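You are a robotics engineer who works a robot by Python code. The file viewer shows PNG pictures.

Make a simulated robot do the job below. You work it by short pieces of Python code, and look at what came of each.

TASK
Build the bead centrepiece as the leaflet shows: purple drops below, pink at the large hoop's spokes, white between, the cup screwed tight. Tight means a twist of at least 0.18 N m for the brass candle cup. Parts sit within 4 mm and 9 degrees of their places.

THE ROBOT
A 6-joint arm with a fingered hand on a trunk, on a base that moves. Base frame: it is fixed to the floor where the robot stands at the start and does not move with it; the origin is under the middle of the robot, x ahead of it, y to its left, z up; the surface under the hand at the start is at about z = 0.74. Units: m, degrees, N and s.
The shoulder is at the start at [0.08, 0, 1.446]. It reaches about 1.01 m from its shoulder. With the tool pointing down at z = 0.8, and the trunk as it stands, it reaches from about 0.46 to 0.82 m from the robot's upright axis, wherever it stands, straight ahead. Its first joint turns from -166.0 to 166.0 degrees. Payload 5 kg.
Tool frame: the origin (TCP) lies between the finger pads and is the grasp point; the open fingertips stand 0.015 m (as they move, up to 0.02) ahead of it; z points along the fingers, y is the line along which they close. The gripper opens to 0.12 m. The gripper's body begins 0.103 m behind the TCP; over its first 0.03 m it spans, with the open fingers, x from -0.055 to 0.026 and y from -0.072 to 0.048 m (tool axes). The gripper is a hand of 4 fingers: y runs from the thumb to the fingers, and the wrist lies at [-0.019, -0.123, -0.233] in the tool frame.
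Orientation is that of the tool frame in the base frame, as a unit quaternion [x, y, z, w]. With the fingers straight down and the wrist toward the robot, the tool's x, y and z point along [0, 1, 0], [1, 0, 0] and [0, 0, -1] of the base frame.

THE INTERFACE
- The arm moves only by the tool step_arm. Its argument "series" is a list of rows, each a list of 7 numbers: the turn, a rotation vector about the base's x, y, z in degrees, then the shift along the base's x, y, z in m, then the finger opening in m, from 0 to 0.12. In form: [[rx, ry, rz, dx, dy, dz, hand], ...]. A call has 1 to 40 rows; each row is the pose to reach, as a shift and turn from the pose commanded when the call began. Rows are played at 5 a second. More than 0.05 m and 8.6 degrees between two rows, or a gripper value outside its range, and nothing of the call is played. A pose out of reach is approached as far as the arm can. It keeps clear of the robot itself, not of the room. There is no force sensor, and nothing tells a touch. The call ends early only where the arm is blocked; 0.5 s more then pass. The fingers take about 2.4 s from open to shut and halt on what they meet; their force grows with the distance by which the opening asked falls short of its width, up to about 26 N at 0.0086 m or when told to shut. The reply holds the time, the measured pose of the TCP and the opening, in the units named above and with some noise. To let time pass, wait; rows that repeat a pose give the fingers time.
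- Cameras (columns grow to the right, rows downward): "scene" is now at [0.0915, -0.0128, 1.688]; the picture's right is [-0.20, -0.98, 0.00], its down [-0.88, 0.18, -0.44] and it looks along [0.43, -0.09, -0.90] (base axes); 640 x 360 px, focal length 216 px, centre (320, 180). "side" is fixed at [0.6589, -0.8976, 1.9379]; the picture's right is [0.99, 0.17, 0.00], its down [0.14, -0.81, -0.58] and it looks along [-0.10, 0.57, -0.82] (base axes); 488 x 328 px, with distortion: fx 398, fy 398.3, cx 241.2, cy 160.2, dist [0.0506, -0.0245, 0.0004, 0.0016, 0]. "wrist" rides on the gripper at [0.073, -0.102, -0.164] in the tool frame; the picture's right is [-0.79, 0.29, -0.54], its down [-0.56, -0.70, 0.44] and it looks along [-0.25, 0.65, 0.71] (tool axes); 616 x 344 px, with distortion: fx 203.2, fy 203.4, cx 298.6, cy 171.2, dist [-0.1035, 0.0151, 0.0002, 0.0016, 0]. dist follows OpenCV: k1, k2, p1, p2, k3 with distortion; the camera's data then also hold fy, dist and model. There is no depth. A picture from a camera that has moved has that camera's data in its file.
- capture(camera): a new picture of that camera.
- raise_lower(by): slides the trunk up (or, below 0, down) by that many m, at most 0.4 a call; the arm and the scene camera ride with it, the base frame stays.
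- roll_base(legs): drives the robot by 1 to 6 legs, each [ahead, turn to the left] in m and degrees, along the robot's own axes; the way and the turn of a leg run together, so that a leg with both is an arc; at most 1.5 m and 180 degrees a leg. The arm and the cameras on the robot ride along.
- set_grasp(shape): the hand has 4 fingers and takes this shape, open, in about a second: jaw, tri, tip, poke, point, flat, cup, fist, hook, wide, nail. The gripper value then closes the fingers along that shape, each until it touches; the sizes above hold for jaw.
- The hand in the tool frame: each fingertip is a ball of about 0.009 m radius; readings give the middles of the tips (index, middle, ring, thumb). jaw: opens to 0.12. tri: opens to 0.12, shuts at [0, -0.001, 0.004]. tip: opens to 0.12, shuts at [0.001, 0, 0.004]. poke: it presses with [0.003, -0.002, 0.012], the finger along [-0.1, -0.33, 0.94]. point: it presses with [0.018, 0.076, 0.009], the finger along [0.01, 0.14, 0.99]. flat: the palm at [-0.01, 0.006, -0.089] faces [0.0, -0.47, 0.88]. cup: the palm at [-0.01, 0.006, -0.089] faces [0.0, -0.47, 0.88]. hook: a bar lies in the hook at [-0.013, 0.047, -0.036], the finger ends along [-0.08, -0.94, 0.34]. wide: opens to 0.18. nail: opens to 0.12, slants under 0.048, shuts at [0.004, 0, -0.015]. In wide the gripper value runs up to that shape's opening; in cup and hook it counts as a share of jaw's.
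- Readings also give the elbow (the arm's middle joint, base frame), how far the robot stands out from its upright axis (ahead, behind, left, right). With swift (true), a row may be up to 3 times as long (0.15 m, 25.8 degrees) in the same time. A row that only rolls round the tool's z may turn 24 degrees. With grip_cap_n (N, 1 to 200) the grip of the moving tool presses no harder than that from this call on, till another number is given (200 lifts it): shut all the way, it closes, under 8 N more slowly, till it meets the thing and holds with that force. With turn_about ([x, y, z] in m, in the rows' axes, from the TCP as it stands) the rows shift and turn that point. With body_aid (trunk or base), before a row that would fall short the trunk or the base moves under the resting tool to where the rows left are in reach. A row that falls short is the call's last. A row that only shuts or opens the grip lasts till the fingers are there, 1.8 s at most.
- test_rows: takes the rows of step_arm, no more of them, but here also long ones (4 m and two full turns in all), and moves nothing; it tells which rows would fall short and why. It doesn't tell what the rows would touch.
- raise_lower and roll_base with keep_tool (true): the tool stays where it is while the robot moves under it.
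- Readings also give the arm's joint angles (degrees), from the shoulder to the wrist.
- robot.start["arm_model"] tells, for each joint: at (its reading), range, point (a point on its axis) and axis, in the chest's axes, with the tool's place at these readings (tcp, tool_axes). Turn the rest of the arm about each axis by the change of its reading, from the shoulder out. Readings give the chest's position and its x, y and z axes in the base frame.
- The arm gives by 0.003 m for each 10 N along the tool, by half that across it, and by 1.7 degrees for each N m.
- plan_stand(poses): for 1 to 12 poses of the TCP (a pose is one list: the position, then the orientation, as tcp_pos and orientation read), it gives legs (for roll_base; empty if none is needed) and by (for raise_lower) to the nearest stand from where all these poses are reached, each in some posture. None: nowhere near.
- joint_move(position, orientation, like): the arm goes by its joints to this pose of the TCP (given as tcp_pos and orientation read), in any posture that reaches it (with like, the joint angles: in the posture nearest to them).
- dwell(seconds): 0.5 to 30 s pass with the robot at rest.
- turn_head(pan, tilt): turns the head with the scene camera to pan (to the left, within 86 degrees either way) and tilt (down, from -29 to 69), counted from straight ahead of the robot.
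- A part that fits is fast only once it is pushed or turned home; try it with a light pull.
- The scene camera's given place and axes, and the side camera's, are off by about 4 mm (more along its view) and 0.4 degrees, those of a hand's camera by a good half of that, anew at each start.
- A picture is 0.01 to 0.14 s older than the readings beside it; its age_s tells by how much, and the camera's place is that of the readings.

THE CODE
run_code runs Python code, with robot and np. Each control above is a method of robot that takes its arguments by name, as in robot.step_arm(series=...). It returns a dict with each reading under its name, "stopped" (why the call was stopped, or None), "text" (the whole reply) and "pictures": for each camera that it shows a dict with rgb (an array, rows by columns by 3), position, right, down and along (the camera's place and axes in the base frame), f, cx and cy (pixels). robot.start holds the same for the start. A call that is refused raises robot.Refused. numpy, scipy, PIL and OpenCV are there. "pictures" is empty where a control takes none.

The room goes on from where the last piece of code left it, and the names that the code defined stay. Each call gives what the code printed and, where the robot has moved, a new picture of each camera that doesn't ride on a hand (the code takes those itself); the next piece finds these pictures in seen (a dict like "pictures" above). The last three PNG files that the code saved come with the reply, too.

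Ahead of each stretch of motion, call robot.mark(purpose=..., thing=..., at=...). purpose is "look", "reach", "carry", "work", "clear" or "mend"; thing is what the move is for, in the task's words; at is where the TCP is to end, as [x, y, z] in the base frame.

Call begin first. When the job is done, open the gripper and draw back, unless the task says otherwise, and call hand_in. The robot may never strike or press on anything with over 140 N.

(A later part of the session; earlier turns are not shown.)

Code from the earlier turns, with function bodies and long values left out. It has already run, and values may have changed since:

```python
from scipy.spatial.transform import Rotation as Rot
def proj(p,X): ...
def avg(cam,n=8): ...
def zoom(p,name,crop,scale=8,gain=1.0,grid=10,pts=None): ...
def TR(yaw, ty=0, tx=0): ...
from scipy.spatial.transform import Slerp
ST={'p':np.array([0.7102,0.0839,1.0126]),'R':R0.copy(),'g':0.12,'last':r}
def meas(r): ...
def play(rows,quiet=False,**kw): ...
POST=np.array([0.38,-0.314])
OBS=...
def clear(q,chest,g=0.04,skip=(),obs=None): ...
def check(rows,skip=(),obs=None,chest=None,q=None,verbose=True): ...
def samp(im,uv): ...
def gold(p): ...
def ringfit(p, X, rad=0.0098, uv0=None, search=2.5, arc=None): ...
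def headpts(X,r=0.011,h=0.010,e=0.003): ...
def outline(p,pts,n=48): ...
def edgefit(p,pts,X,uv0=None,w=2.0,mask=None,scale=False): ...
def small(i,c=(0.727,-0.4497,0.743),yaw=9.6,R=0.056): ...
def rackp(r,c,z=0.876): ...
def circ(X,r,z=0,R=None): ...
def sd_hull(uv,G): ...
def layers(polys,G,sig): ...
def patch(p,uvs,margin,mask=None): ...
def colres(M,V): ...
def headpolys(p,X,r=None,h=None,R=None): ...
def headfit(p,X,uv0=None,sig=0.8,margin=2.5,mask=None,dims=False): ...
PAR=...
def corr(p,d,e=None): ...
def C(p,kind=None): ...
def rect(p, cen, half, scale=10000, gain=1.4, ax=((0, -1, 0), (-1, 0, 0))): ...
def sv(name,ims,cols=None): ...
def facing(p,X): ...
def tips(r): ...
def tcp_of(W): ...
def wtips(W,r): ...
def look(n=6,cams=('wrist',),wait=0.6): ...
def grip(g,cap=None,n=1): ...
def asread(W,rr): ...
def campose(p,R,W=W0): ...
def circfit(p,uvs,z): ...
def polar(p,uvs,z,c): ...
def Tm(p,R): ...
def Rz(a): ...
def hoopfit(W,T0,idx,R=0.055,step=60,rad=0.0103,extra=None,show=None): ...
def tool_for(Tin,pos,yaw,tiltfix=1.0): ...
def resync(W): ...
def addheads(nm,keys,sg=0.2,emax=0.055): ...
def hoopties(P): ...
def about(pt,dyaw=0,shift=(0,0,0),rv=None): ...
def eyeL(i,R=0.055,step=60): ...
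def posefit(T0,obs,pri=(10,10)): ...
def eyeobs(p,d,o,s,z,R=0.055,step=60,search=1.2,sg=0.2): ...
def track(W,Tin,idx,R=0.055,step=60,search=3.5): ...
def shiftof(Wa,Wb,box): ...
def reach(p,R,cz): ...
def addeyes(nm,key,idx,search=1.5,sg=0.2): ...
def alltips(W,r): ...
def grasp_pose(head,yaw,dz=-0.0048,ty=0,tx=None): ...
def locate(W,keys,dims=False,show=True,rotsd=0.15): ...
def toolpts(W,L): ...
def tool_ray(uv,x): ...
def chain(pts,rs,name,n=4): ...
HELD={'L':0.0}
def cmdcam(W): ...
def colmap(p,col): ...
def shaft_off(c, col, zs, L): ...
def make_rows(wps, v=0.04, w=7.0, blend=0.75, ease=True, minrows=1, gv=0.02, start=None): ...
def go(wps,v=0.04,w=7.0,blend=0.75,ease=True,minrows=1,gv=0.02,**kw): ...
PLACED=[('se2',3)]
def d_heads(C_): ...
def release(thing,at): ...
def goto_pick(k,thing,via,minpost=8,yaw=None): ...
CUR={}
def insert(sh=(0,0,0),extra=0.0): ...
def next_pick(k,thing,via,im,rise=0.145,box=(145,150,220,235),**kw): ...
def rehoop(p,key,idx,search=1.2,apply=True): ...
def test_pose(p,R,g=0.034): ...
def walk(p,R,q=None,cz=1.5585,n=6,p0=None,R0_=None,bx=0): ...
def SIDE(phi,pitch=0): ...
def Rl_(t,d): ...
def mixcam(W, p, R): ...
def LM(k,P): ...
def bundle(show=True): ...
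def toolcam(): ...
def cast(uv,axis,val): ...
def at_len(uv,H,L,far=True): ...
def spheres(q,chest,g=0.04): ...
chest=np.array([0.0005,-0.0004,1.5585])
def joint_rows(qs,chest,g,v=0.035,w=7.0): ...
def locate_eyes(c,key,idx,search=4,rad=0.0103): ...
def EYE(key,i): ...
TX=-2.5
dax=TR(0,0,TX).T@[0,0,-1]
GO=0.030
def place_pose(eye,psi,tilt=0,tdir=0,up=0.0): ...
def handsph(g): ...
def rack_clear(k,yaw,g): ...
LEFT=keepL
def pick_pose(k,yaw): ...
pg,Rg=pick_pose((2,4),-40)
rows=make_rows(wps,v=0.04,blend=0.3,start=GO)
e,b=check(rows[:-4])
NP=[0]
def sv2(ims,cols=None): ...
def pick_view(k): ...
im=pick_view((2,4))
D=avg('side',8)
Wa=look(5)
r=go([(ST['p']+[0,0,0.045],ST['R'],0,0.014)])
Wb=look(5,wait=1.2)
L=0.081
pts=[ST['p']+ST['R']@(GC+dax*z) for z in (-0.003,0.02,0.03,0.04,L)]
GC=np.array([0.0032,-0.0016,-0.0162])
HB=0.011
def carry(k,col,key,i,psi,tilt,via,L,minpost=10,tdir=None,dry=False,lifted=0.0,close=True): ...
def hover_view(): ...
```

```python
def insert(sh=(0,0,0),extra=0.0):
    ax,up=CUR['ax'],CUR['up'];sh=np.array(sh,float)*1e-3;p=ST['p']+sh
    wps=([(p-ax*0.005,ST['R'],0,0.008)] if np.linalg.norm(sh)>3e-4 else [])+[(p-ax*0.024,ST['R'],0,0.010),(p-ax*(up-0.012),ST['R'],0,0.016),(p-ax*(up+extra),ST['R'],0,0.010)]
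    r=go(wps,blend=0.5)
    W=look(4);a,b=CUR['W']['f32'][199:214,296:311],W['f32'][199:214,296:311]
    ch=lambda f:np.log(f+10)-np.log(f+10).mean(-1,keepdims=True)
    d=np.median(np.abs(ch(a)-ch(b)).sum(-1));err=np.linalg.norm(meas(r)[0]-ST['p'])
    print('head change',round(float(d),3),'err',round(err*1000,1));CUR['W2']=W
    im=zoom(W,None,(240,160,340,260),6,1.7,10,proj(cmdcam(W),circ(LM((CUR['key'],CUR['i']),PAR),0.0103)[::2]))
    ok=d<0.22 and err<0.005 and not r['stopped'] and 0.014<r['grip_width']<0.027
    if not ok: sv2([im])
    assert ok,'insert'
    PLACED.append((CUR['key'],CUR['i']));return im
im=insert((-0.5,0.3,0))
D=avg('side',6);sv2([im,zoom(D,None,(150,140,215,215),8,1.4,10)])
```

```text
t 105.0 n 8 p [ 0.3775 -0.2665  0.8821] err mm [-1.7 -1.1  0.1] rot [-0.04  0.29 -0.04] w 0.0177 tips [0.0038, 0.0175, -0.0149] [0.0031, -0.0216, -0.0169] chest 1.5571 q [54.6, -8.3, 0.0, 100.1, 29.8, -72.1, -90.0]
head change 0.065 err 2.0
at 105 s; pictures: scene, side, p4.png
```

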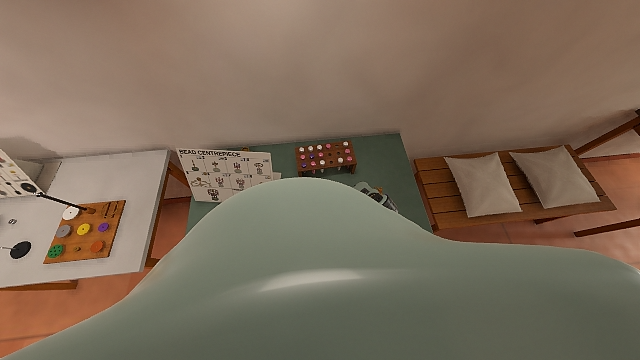

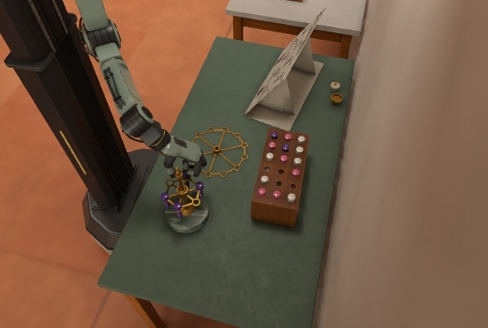

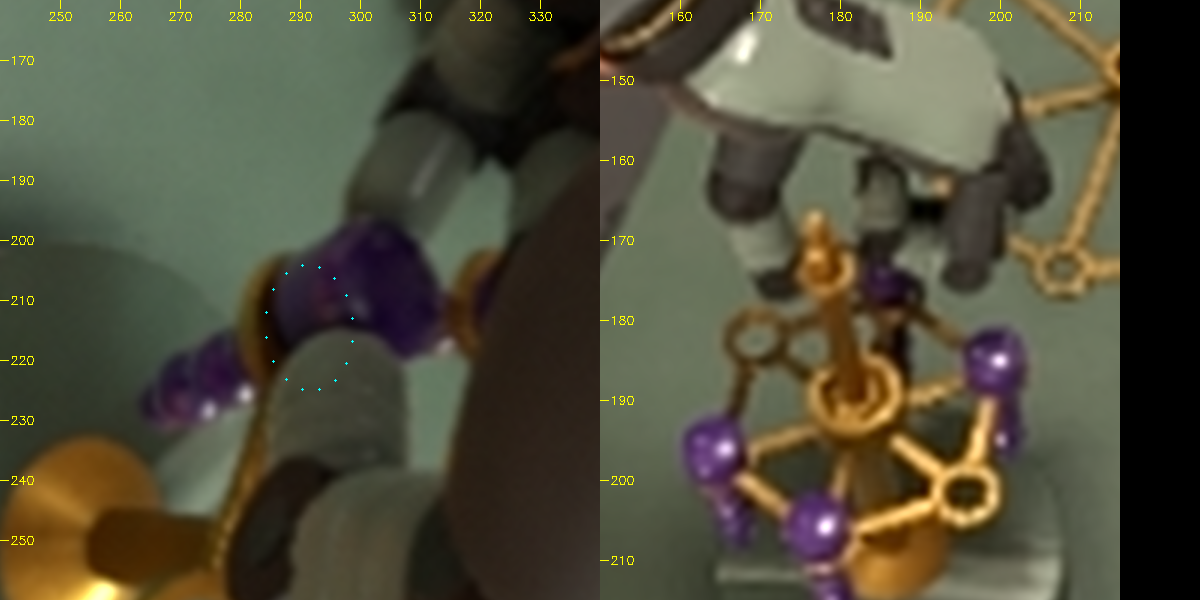

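```python
HB=0.0105
def next_pick(k,yaw,thing,via,rise=0.10,box=(145,150,220,235),key='se2',free=None,minpost=8,ims=()):
    p_=ST['p'].copy();R_=ST['R'].copy();ax=CUR['ax'];pg,Rg=pick_pose(k,yaw);HELD['L']=0
    sl=Slerp([0,1],Rot.from_matrix([R_,Rg]))
    wps=[(p_+ax*0.025,R_,GO,0.018),(p_+ax*rise,R_,GO)]+[(np.array(v[:3]),sl(v[3]).as_matrix(),GO) for v in via]+[(pg+[0,0,0.06],Rg,GO),(pg+[0,0,0.022],Rg,GO,0.022),(pg,Rg,GO,0.011)]
    rows=make_rows(wps,blend=1.0,start=GO);e,b=check(rows)
    assert e<1 and b['post'][0]>=minpost and b['leaflet'][0]>15,'path'
    t=robot.test_rows(series=rows);assert 'every row' in t['text'],t['text']
    release(CUR['col']+' drop',p_+ax*rise)
    robot.mark(purpose='reach',thing=thing,at=np.round(pg,4).tolist())
    r=play(rows);im=pick_view(k);D=avg('side',8);CUR['Dp']=D
    if free: rehoop(D,key,free)
    sv2(list(ims)+[im,zoom(D,None,box,600/(box[3]-box[1]),1.4,10)])
next_pick((0,0),42,'purple drop',[],rise=0.085,free=(2,5))
```

```text
rows 17 ik 0.0 {'post': (25, 'curl', 0), 'rack': (-15, 'thumbtip', 16), 'wall': (170, 'curl', 13), 'leaflet': (92, 'index', 12), 'table': (119, 'thumbtip', 16), 'heads': (4, 'thumbtip', 0), 'hoop1': (8, 'indextip', 0), 'base': (125, 'indextip', 0)} qmin [ 17. -11.  62.  27. -81. -89.] qmax [ 54.  17. 115.  38. -62. -64.]
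t 110.2 n 17 p [ 0.6293 -0.04    0.852 ] err mm [0.4 0.  0.3] rot [-0.15 -0.08  0.09] w 0.0302 tips [0.003, 0.0256, -0.0144] [0.0034, -0.0251, -0.0174] chest 1.5572 q [17.2, 17.2, 0.0, 62.3, 38.0, -62.4, -72.2]
hoop moved [-0.1  -0.14  0.13] res [-0.05 -0.07  0.06  0.05]
at 110 s; pictures: scene, side, p5.png
```

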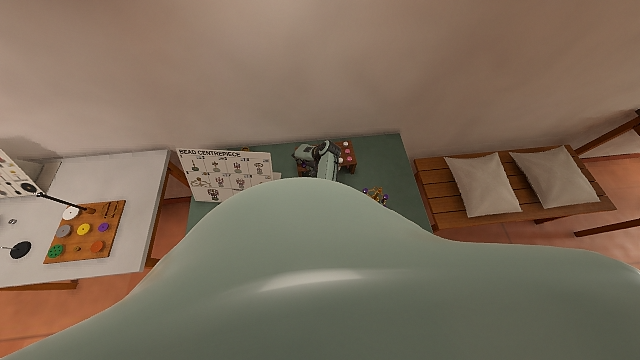

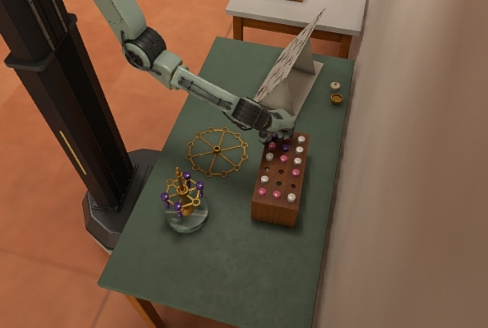

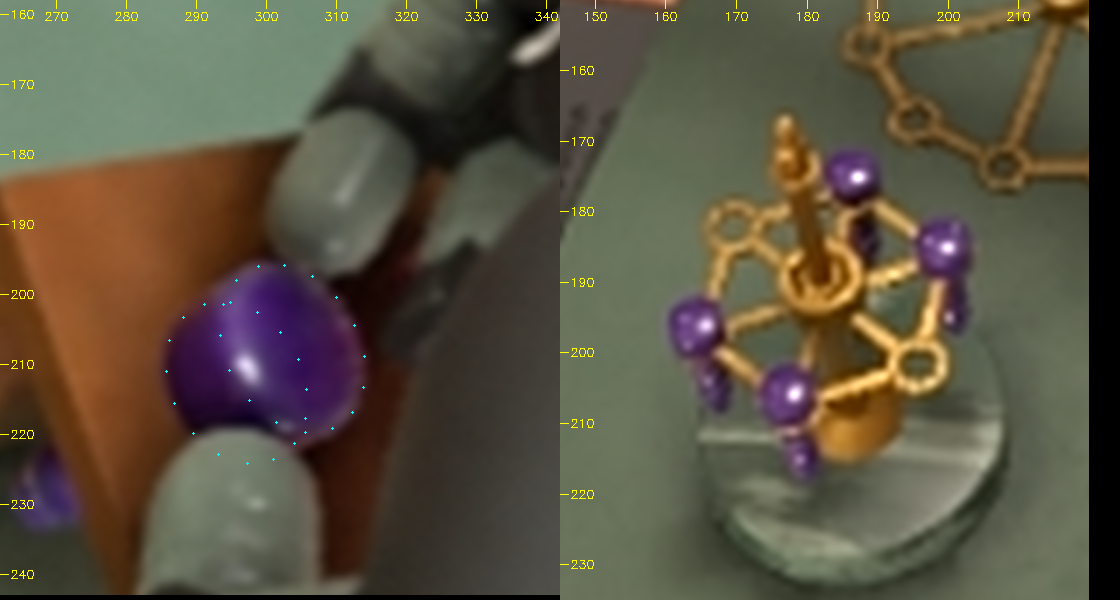

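```python
carry((0,0),'purple','se2',5,61,8,lambda ph,ax:[(0.505,-0.30,0.975,0.7),tuple(ph+ax*0.015+[0.012,0.004,0])+(1,)],0.081)
```

```text
rows 16 ik 0.0 {'post': (44, 'drop', 15), 'rack': (-32, 'drop', 0), 'wall': (170, 'curl', 0), 'leaflet': (86, 'index', 4), 'table': (53, 'drop', 0), 'heads': (38, 'drop', 15), 'hoop1': (11, 'drop', 15), 'base': (129, 'drop', 15)} qmin [  17.   15.   51.   33. -109. -109.] qmax [ 55.  34.  82.  40. -63. -62.]
grip 0.0207
t 114.6 n 16 p [ 0.4382 -0.3517  0.9543] err mm [-0.3 -1.5 -1. ] rot [-0.04  0.   -0.2 ] w 0.0181 tips [0.0038, 0.0167, -0.0147] [0.0035, -0.0198, -0.0171] chest 1.5581 q [55.5, 34.1, 0.0, 51.7, 33.5, -108.7, -109.0]
[[0.2, 12.6], [0.0, 13.2], [0.4, 11.9], [0.9, 7.8]] [ 0.45 -0.88 -0.12] -3.1
[[0.0, 0.0], [0.0, 0.0], [0.0, 0.0], [0.0, 0.0]] [ 0.97  0.21 -0.11] -12.0
at 115 s; pictures: scene, side, p6.png
```

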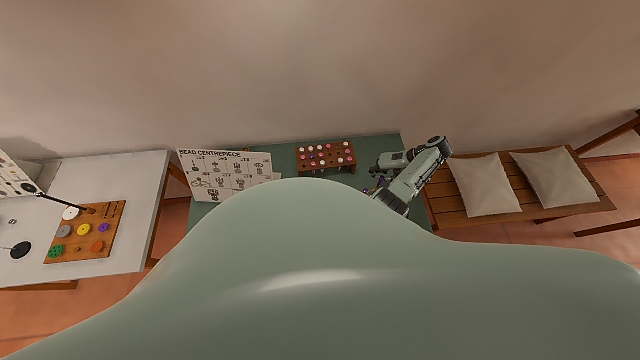

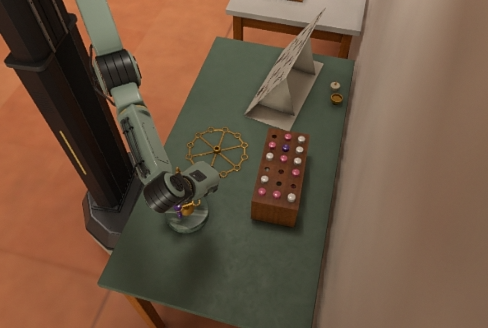

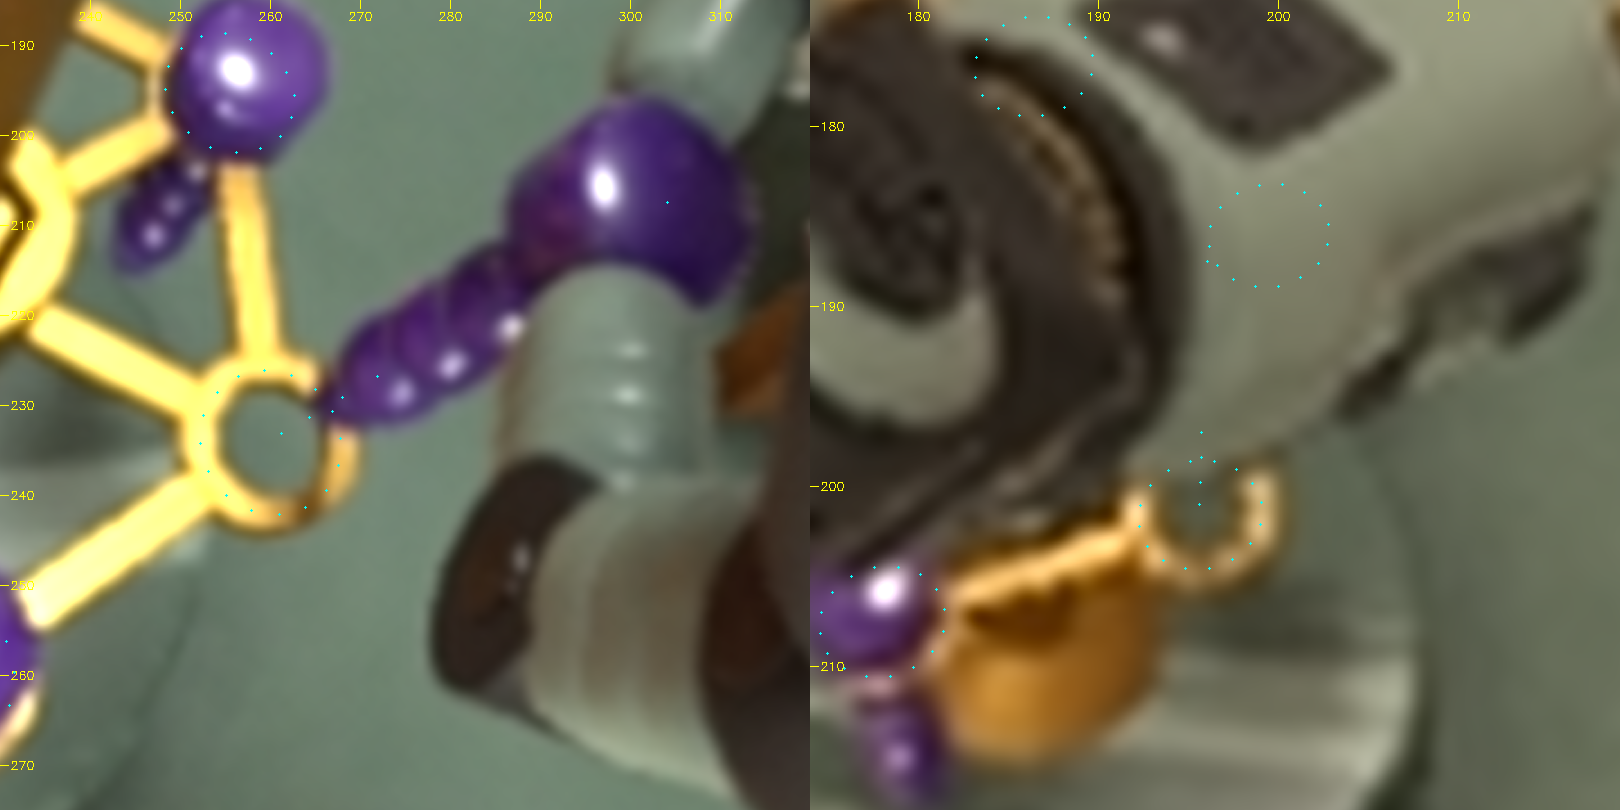

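```python
im=insert((0,0,0))
next_pick((1,1),-42,'purple drop',[(0.52,-0.28,0.96,0.3)],rise=0.06,free=(2,),ims=[im])
```

```text
t 116.5 n 8 p [ 0.428  -0.3459  0.8756] err mm [-1.  -0.9 -2. ] rot [-0.01  0.11 -0.2 ] w 0.0181 tips [0.0038, 0.0167, -0.0147] [0.0035, -0.0198, -0.0171] chest 1.5581 q [55.9, 39.6, 0.0, 27.3, 31.3, -92.9, -119.6]
head change 0.03 err 2.4
rows 23 ik 0.0 {'post': (35, 'palm', 0), 'rack': (-15, 'thumbtip', 22), 'wall': (132, 'index', 18), 'leaflet': (32, 'cam', 22), 'table': (119, 'thumbtip', 22), 'heads': (2, 'thumbtip', 0), 'hoop1': (8, 'thumbtip', 0), 'base': (126, 'thumbtip', 0)} qmin [   2.    7.   30.  -31. -105. -119.] qmax [ 56.  39.  90.  39. -52.  53.]
t 123.1 n 23 p [ 0.6686 -0.0921  0.8517] err mm [ 0.1 -0.9 -0. ] rot [-0.   -0.02  0.05] w 0.0291 tips [0.0023, 0.0238, -0.0161] [0.0024, -0.025, -0.017] chest 1.5569 q [2.0, 15.9, 0.0, 64.2, -31.1, -52.1, 53.1]
n 2 true-cam [0.44 0.19 1.43 0.   0.04 0.08] rms 0.15
hoop moved [ 0.16 -0.09  0.  ] res [-0.01 -0.01]
at 123 s; pictures: scene, side, p7.png
```

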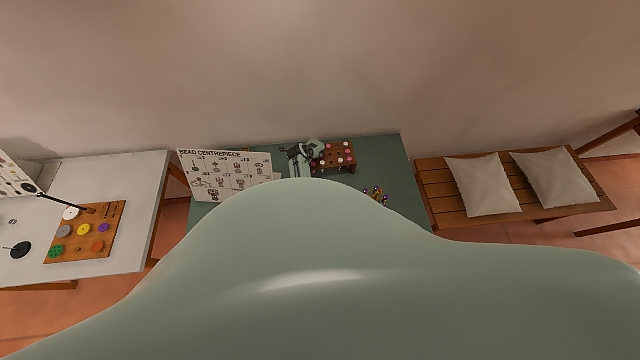

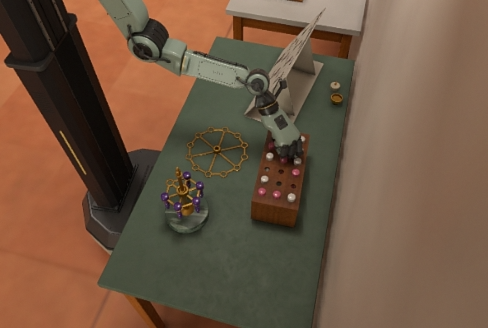

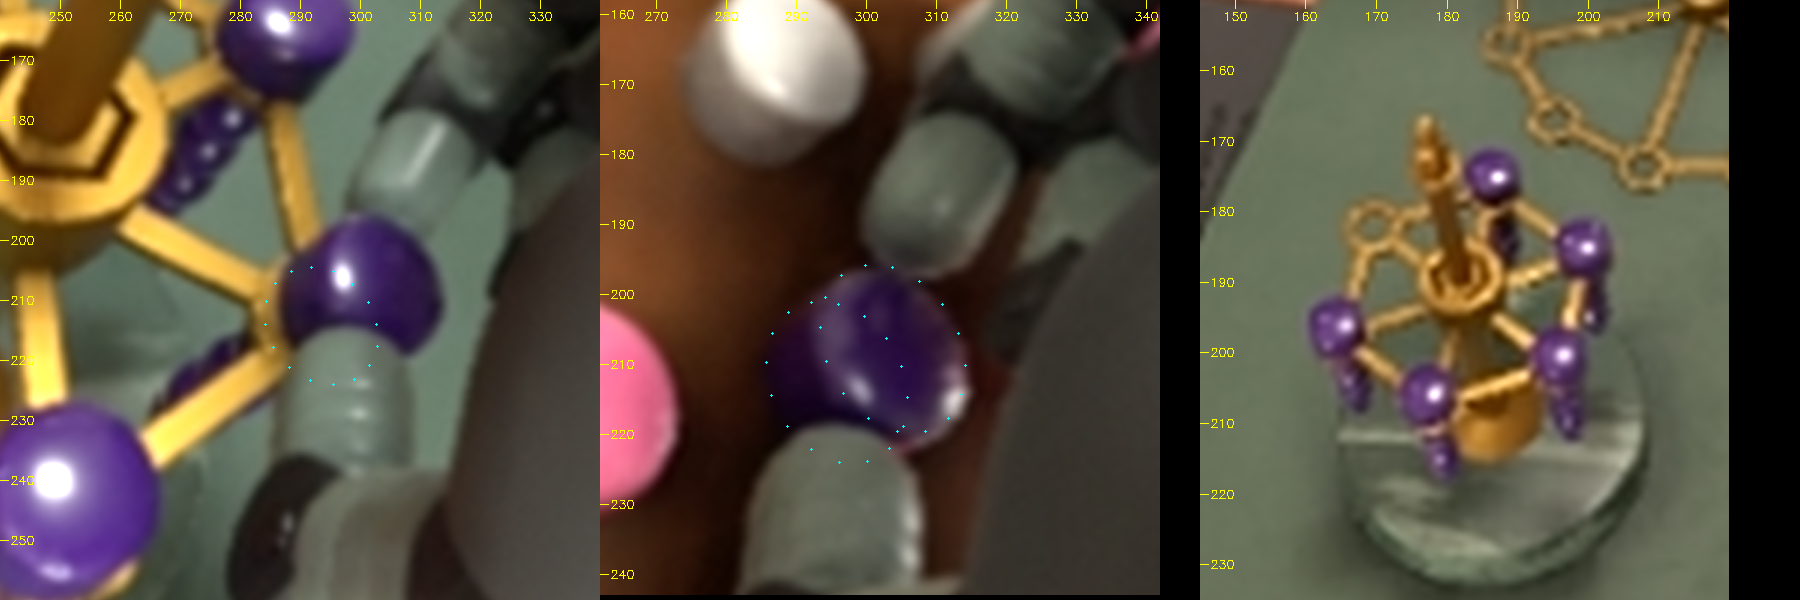

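```python
carry((1,1),'purple','se2',2,-119,8,lambda ph,ax:[(0.42,-0.19,0.975,0.65),tuple(ph+ax*0.018+[-0.002,0.02,0])+(1,)],0.081)
```

```text
rows 19 ik 0.0 {'post': (35, 'index', 14), 'rack': (-71, 'drop', 0), 'wall': (133, 'index', 0), 'leaflet': (33, 'cam', 0), 'table': (53, 'drop', 0), 'heads': (22, 'drop', 15), 'hoop1': (11, 'drop', 18), 'base': (129, 'drop', 18)} qmin [  2. -13.  65. -40. -96.  45.] qmax [ 30.  16. 117. -27. -53.  88.]
grip 0.0202
t 128.7 n 19 p [ 0.3165 -0.2861  0.9542] err mm [ 0.4  2.1 -1.1] rot [ 0.11 -0.13  0.03] w 0.0197 tips [0.0041, 0.0178, -0.015] [0.0028, -0.0198, -0.0165] chest 1.5569 q [29.9, -12.0, 0.0, 112.9, -39.2, -91.7, 87.5]
[[-0.3, 11.3], [-0.2, 12.7], [0.0, 9.7], [0.5, 4.6]] [-0.45  0.88 -0.12] -6.9
[[-1.0, 10.0], [-1.1, 8.9], [-1.4, 8.5], [-1.4, 5.4]] [0.83 0.56 0.06] -9.4
at 129 s; pictures: scene, side, p8.png
```

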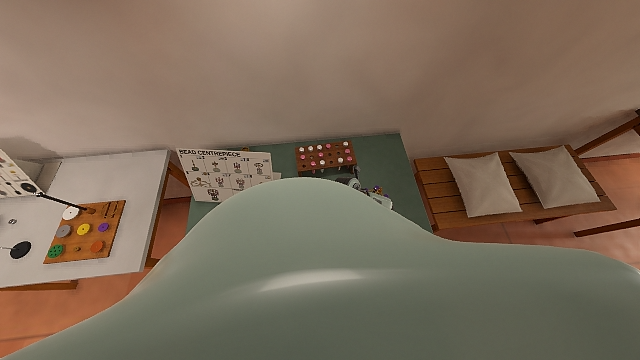

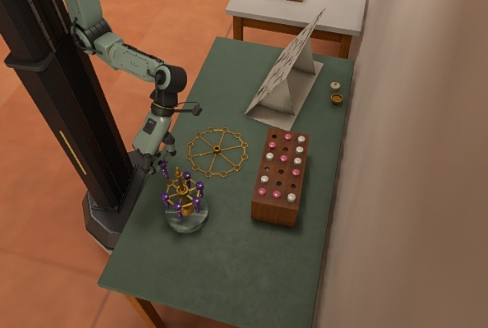

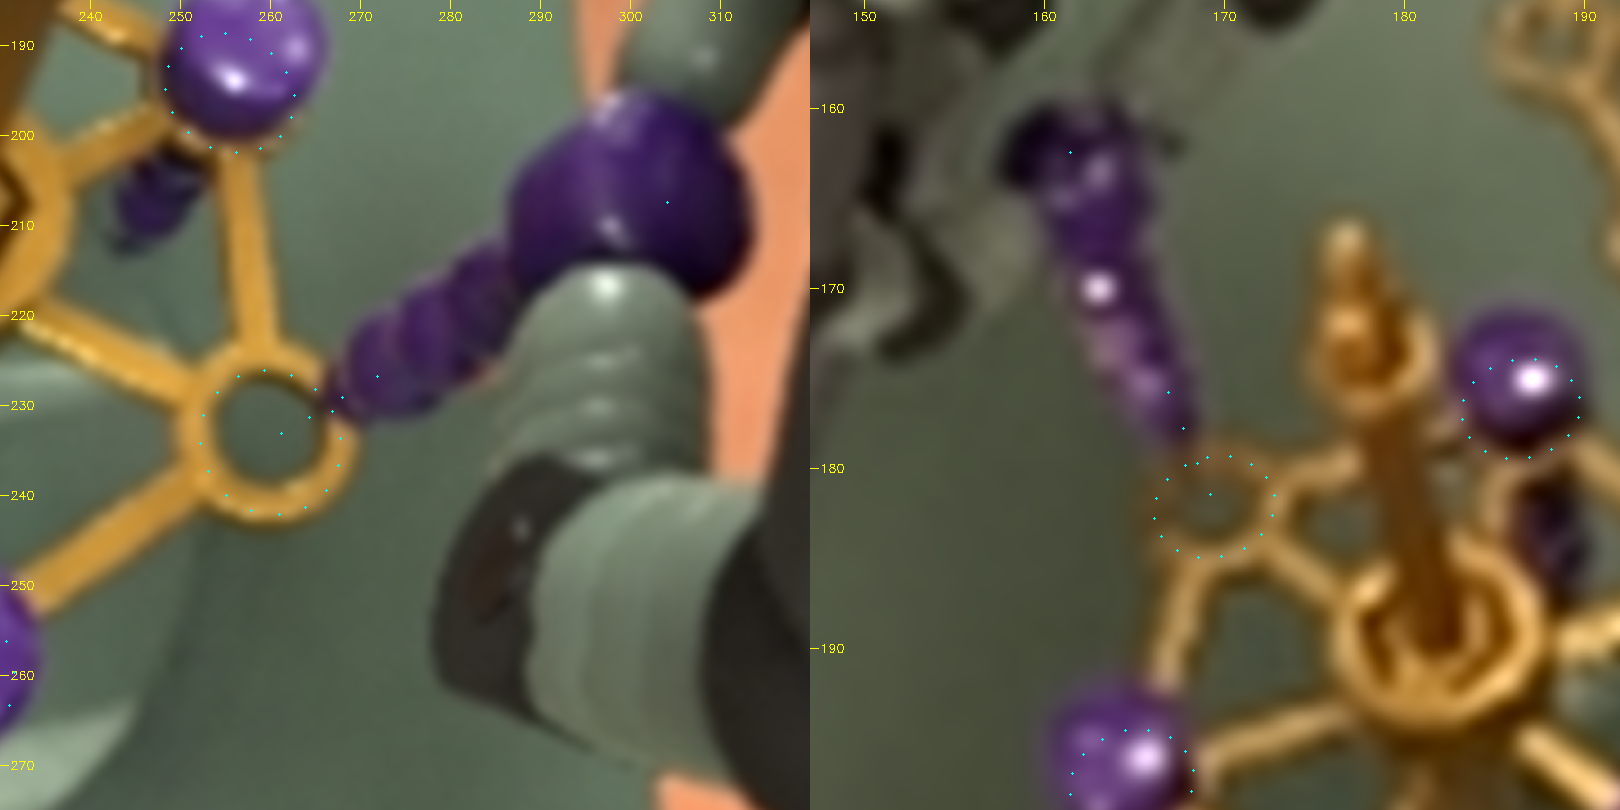

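```python
im=insert((1.4,-0.9,0));sv2([im])
hb=PAR['be'][:2]
for psi in (-65.5,-95.5,-125.5,-5.5):
    R=TR(psi,8,TX);p=np.r_[hb,0.752]-R@GC;q,e=reach(p,R,1.557)
    print(psi,q.round(),round(e,1),clear(q,chest,0.04,obs={k:OBS[k] for k in ('post','leaflet','rack')}),test_pose(p,R).split('\n')[0])
for psi in (-58.8,-118.8):
    R=TR(psi,8,TX);print(psi,[reach(np.r_[POST,z]-R@GC,R,1.557)[0].round() for z in (0.99,1.06)])
```

```text
t 130.8 n 8 p [ 0.3258 -0.2947  0.8771] err mm [-1.2 -0.3 -0.5] rot [ 0.11 -0.13  0.03] w 0.0191 tips [0.0041, 0.0178, -0.015] [0.0028, -0.0198, -0.0165] chest 1.5569 q [30.0, -9.8, 0.0, 97.9, -39.7, -81.8, 95.6]
head change 0.074 err 1.4
-65.5 [-11. -11.   0.  73. -47. -55. 105.] 0.0 {'post': (197, 'palm'), 'leaflet': (128, 'cam'), 'rack': (138, 'index')} every row is in reach
-95.5 [-16.  -1.   0.  64. -41. -76. 129.] 0.0 {'post': (198, 'index'), 'leaflet': (82, 'cam'), 'rack': (120, 'cam')} every row is in reach
-125.5 [-13.  10.   0.  49. -30. -88. 150.] 0.0 {'post': (203, 'index'), 'leaflet': (78, 'wrist'), 'rack': (65, 'cam')} every row is in reach
-5.5 [ 24. -13.   0.  75.  37. -30. -42.] 0.0 {'post': (180, 'wrist'), 'leaflet': (175, 'index'), 'rack': (110, 'index')} would fall short: row 1 (row 1: the arm would meet the robot's body; short by 0.231 m and 88.0 degrees; another posture of the arm reaches the last pose; with body_aid the robot looks for a place from which the rows are in reach)
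-58.8 [array([ 52., -11.,   0., 115.,   2., -64.,  10.]), array([ 52.,  -9.,   0., 125.,   2., -76.,  10.])]
-118.8 [array([ 30.,  -2.,   0., 106., -40., -94.,  85.]), array([  30.,    0.,    0.,  116.,  -41., -103.,   77.])]
at 131 s; pictures: scene, side, p9.png
```

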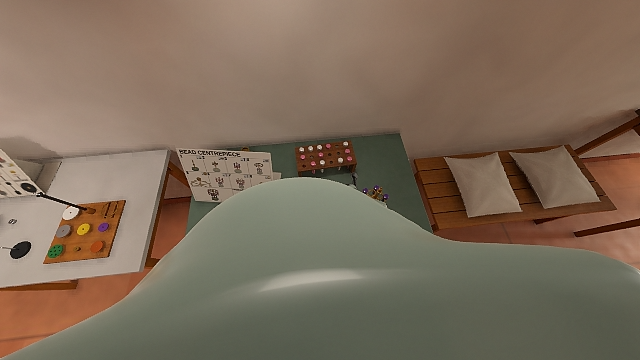

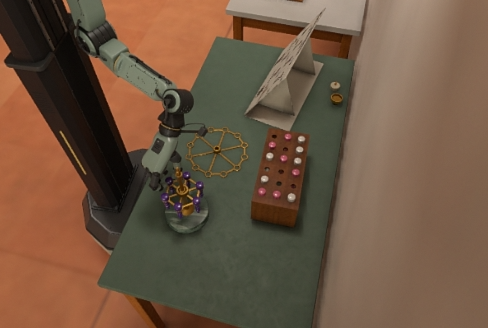

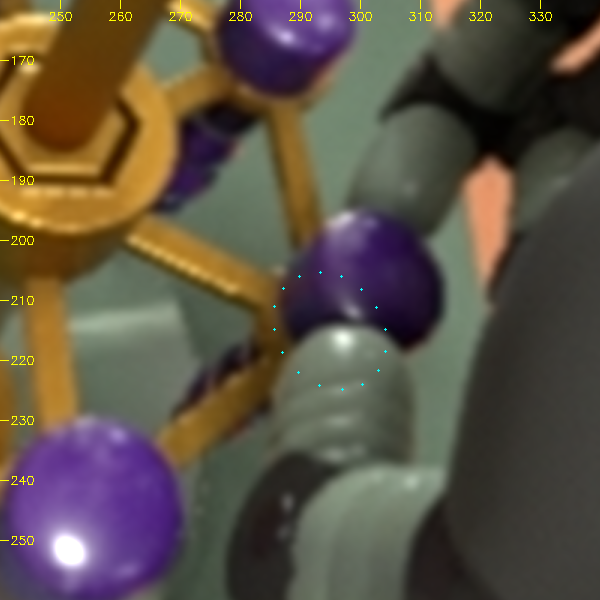

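```python
p_=ST['p'].copy();R_=ST['R'].copy();ax=CUR['ax'];HELD['L']=0
Rg=TR(-125.5,8,TX);pg=np.r_[hb,0.7522]-Rg@GC
rows=make_rows([(p_+ax*0.035,R_,GO,0.018),(p_+ax*0.045+[0.0,0.07,0],R_,0.034),(pg+[0,0,0.09],Rg,0.038),(pg+[0,0,0.04],Rg,0.038,0.025)],blend=1.0,start=GO)
e,b=check(rows);t=robot.test_rows(series=rows);assert 'every row' in t['text'] and b['post'][0]>10
release('purple drop',p_+ax*0.045)
robot.mark(purpose='reach',thing='large hoop',at=np.round(pg,4).tolist())
r=play(rows)
Wh,Dh=look(8,('wrist','side'));c=cmdcam(Wh);print(r['fingertips'])
idx=[i for i in range(12) if 20<proj(c,LM(('be',i),PAR))[0][0]<265 and 20<proj(c,LM(('be',i),PAR))[0][1]<322];print(idx,locate_eyes(c,'be',idx,3))
pts=np.vstack([circ(LM(('be',j),PAR),0.0103)[::2] for j in range(12)])
zoom(Wh,'q1.png',(120,100,400,344),5,1.6,20,proj(c,pts))
sv2([rect(c,np.r_[hb,0.758],0.03,10000,1.6),zoom(Dh,None,(150,160,215,235),8,1.4,10)])
```

```text
rows 13 ik 0.0 {'post': (34, 'palm', 0), 'rack': (89, 'cam', 12), 'wall': (316, 'cam', 10), 'leaflet': (92, 'cam', 12), 'table': (43, 'thumbtip', 12), 'heads': (2, 'thumbtip', 0), 'hoop1': (8, 'thumbtip', 0), 'base': (126, 'thumbtip', 0)} qmin [ -13.  -14.   63.  -40. -105.   93.] qmax [ 30.   6. 108. -30. -83. 146.]
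t 135.4 n 13 p [ 0.4179 -0.0521  0.7749] err mm [-1.2  0.4 -0.9] rot [-0.   -0.03 -0.18] w 0.0377 tips [0.0025, 0.0281, -0.0153] [0.0032, -0.0289, -0.0169] chest 1.5569 q [-12.8, 6.1, 0.0, 62.7, -30.3, -95.8, 145.6]
[[0.0025, 0.0281, -0.0153], [-0.0115, -0.0043, -0.0567], [-0.0333, -0.0082, -0.066], [0.0032, -0.0289, -0.0169]]
[0, 1, 10, 11] (array([ 0.4675,  0.0139, -0.9974]), array([0.0919, 0.1543, 0.3854]))
at 135 s; pictures: scene, side, q1.png, p10.png
```

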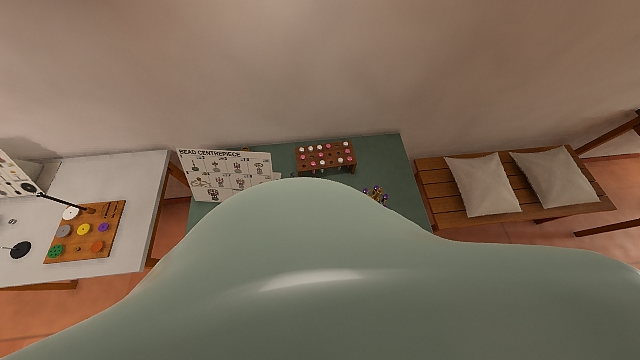

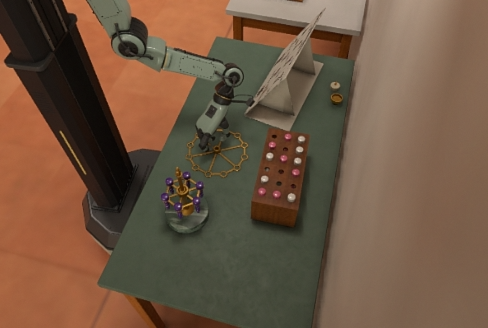

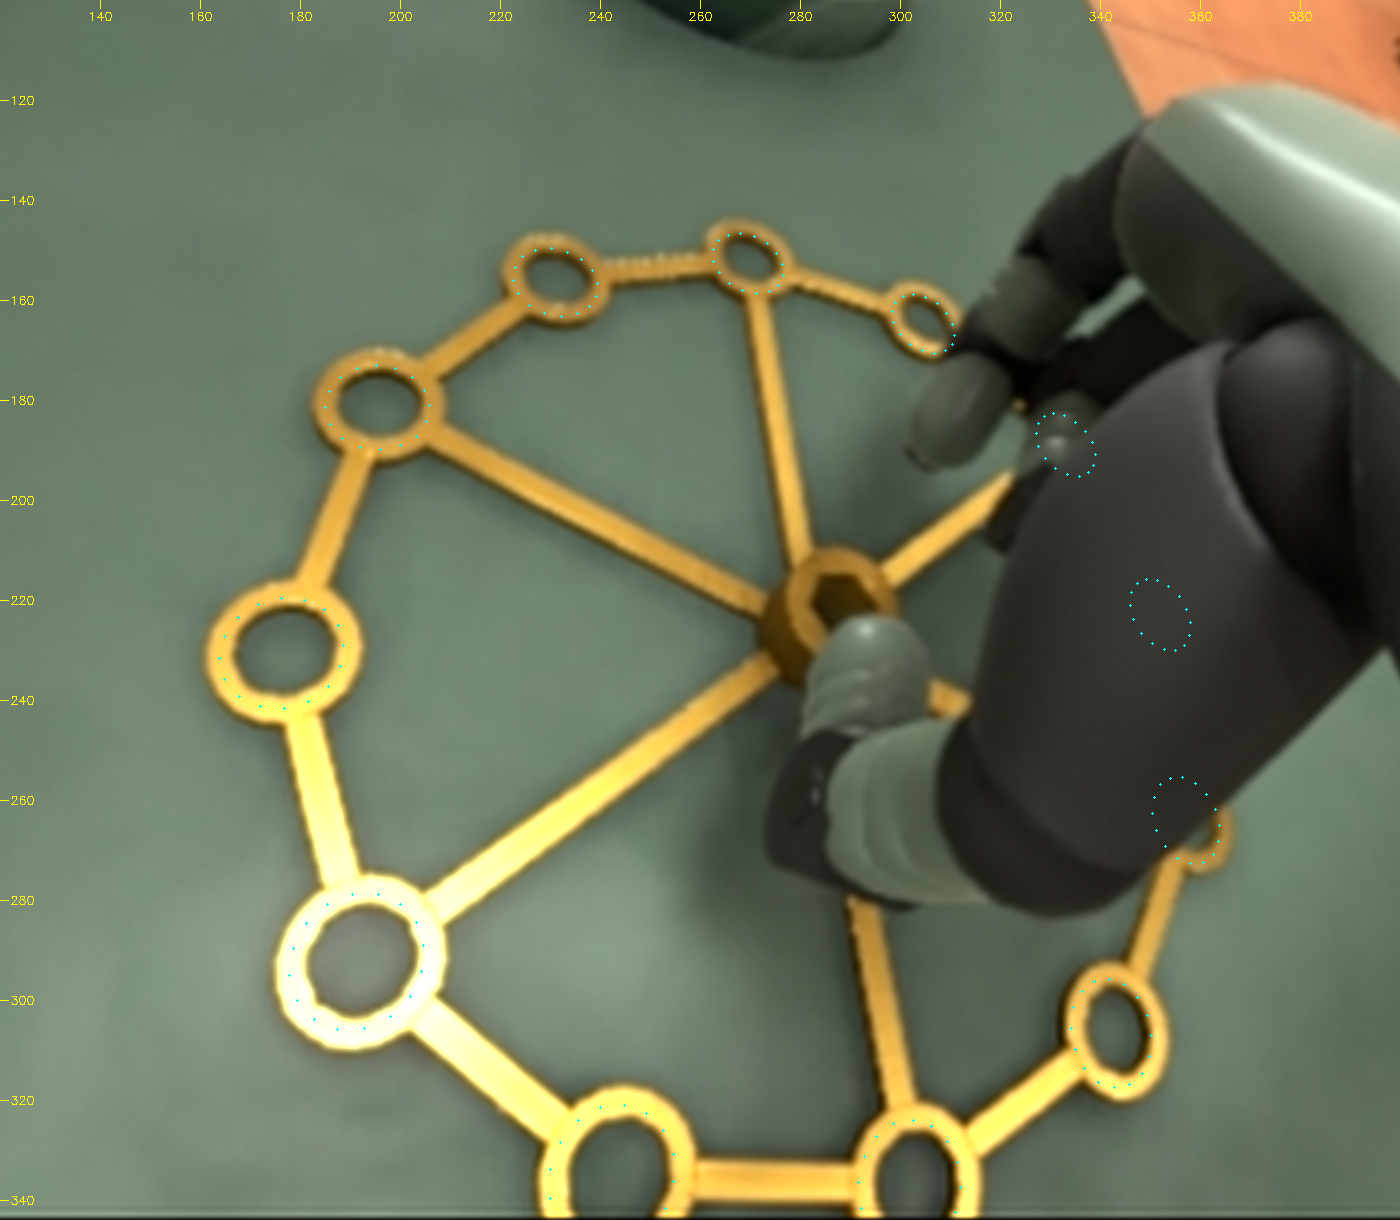

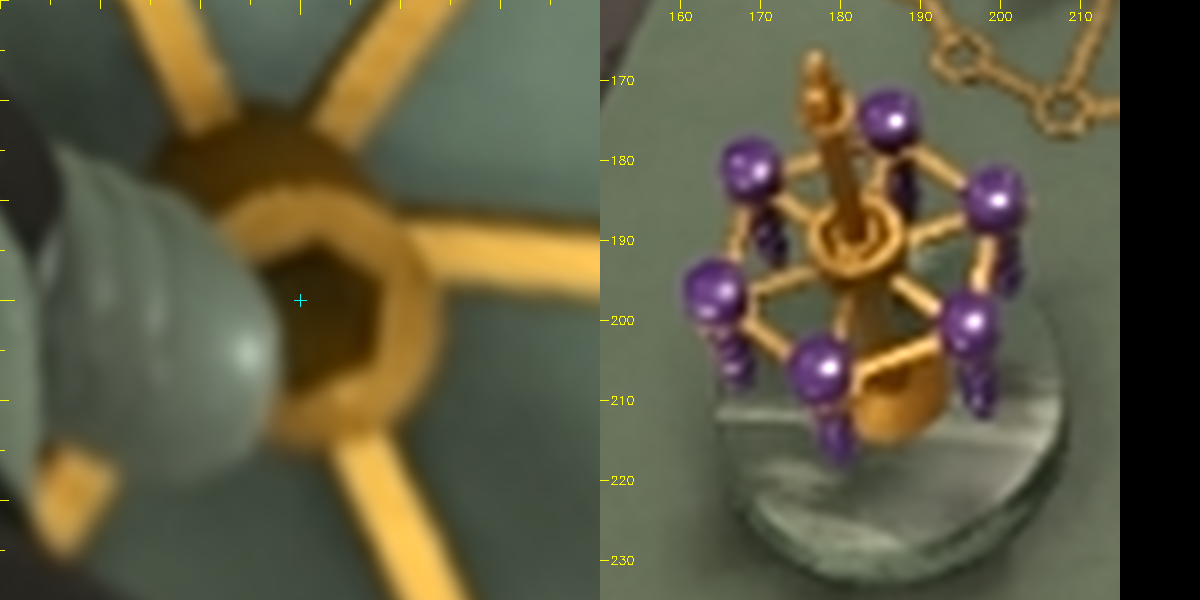

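```python
pg2=pg+[-0.0004,0,0.0008]
r=go([(pg2+[0,0,0.018],Rg,0.036,0.014),(pg2,Rg,0.036,0.008)],blend=0.4)
Wh2=look(5);c=cmdcam(Wh2);print(locate_eyes(c,'be',[11,10,9,0],3))
r=play([[0,0,0,0,0,0,0.0]],grip_cap_n=10)
Wh3=look(5);print(r['fingertips'])
Tin=np.linalg.inv(Tm(ST['p'],ST['R']))@Tm(PAR['be'][:3],Rz(PAR['be'][3]))
def btrack(W,Tin,idx=(9,10,11,0,1),search=3.5):
    c=cmdcam(W);Tt=Tm(ST['p'],ST['R']);T=Tt@Tin
    idx=[i for i in idx if proj(c,T[:3,:3]@eyeL(i,0.105,30)+T[:3,3])[0][1]<325]
    for it in range(2):
        obs=[(c,eyeL(i,0.105,30),ringfit(c,T[:3,:3]@eyeL(i,0.105,30)+T[:3,3],0.0103,None,search if it==0 else 1.5),0.2) for i in idx]
        T=posefit(T,obs,(4,5))
    Ti=np.linalg.inv(Tt)@T;print('in tool',(Ti@[0,0,0.0095,1])[:3],Ti[:3,2]);return Ti,T,np.array([o[2] for o in obs])
Ti3,T3,U=btrack(Wh3,Tin)
robot.mark(purpose='carry',thing='large hoop',at=[0.377,-0.319,0.975])
r=go([(ST['p']+[0,0,0.03],ST['R'],0,0.011)])
Wh4=look(5,wait=1.0);Ti4,T4,U=btrack(Wh4,Ti3);print(r['fingertips'])
sv2([zoom(W,None,(262,160,342,250),8,1.8,10) for W in (Wh3,Wh4)])
zoom(Wh4,'q2.png',(120,80,400,344),4,1.6,20,U)
```

```text
t 137.1 n 6 p [ 0.4175 -0.0532  0.736 ] err mm [-1.2 -0.7 -0.6] rot [ 0.14  0.05 -0.07] w 0.037 tips [0.0034, 0.0268, -0.0155] [0.0034, -0.0281, -0.0172] chest 1.5569 q [-12.8, 10.1, 0.0, 49.6, -30.2, -87.9, 150.1]
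(array([ 0.476 , -0.1836, -0.9533]), array([0.1016, 0.2331, 0.3412]))
t 138.6 n 1 p [ 0.418  -0.0522  0.7361] err mm [-0.7  0.3 -0.5] rot [ 0.14  0.05 -0.07] w 0.021 tips [0.0047, 0.0179, -0.0151] [0.0035, -0.0219, -0.0173] chest 1.5569 q [-12.8, 10.1, 0.0, 49.8, -30.2, -88.0, 150.1]
[[0.0047, 0.0179, -0.0151], [-0.0111, -0.0041, -0.0632], [-0.0331, -0.0075, -0.0722], [0.0035, -0.0219, -0.0173]]
pose [ 0.4201 -0.052   0.7421] [-0.3537  0.063  -5.3075] rms 0.72 sd [0.08 0.19 1.27 0.61 0.42 0.07]
pose [ 0.4201 -0.0519  0.7422] [-0.2881  0.0169 -5.3141] rms 0.44 sd [0.08 0.19 1.27 0.61 0.42 0.07]
in tool [ 0.0029 -0.0008 -0.0149] [ 0.1369  0.0387 -0.9898]
t 140.1 n 5 p [ 0.418  -0.0531  0.7654] err mm [-0.7 -0.6 -1.2] rot [-0.01 -0.02  0.04] w 0.004 tips [0.0049, 0.0097, -0.0142] [0.0036, -0.0153, -0.0154] chest 1.5569 q [-12.8, 6.8, 0.0, 60.0, -30.2, -94.0, 146.5]
pose [ 0.4237 -0.0564  0.7404] [-13.5145 -16.0745  -2.111 ] rms 10.88 sd [0.19 0.29 0.78 0.42 0.4  0.09]
pose [ 0.4244 -0.0553  0.7421] [-13.8317 -14.9153  -2.5443] rms 5.32 sd [0.18 0.29 0.81 0.44 0.42 0.09]
in tool [ 0.0009 -0.0024  0.0157] [-0.2059 -0.022  -0.9783]
[[0.0049, 0.0097, -0.0142], [-0.0127, -0.0041, -0.0556], [-0.0331, -0.0085, -0.0661], [0.0036, -0.0153, -0.0154]]
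at 140 s; pictures: scene, side, p11.png, q2.png
```

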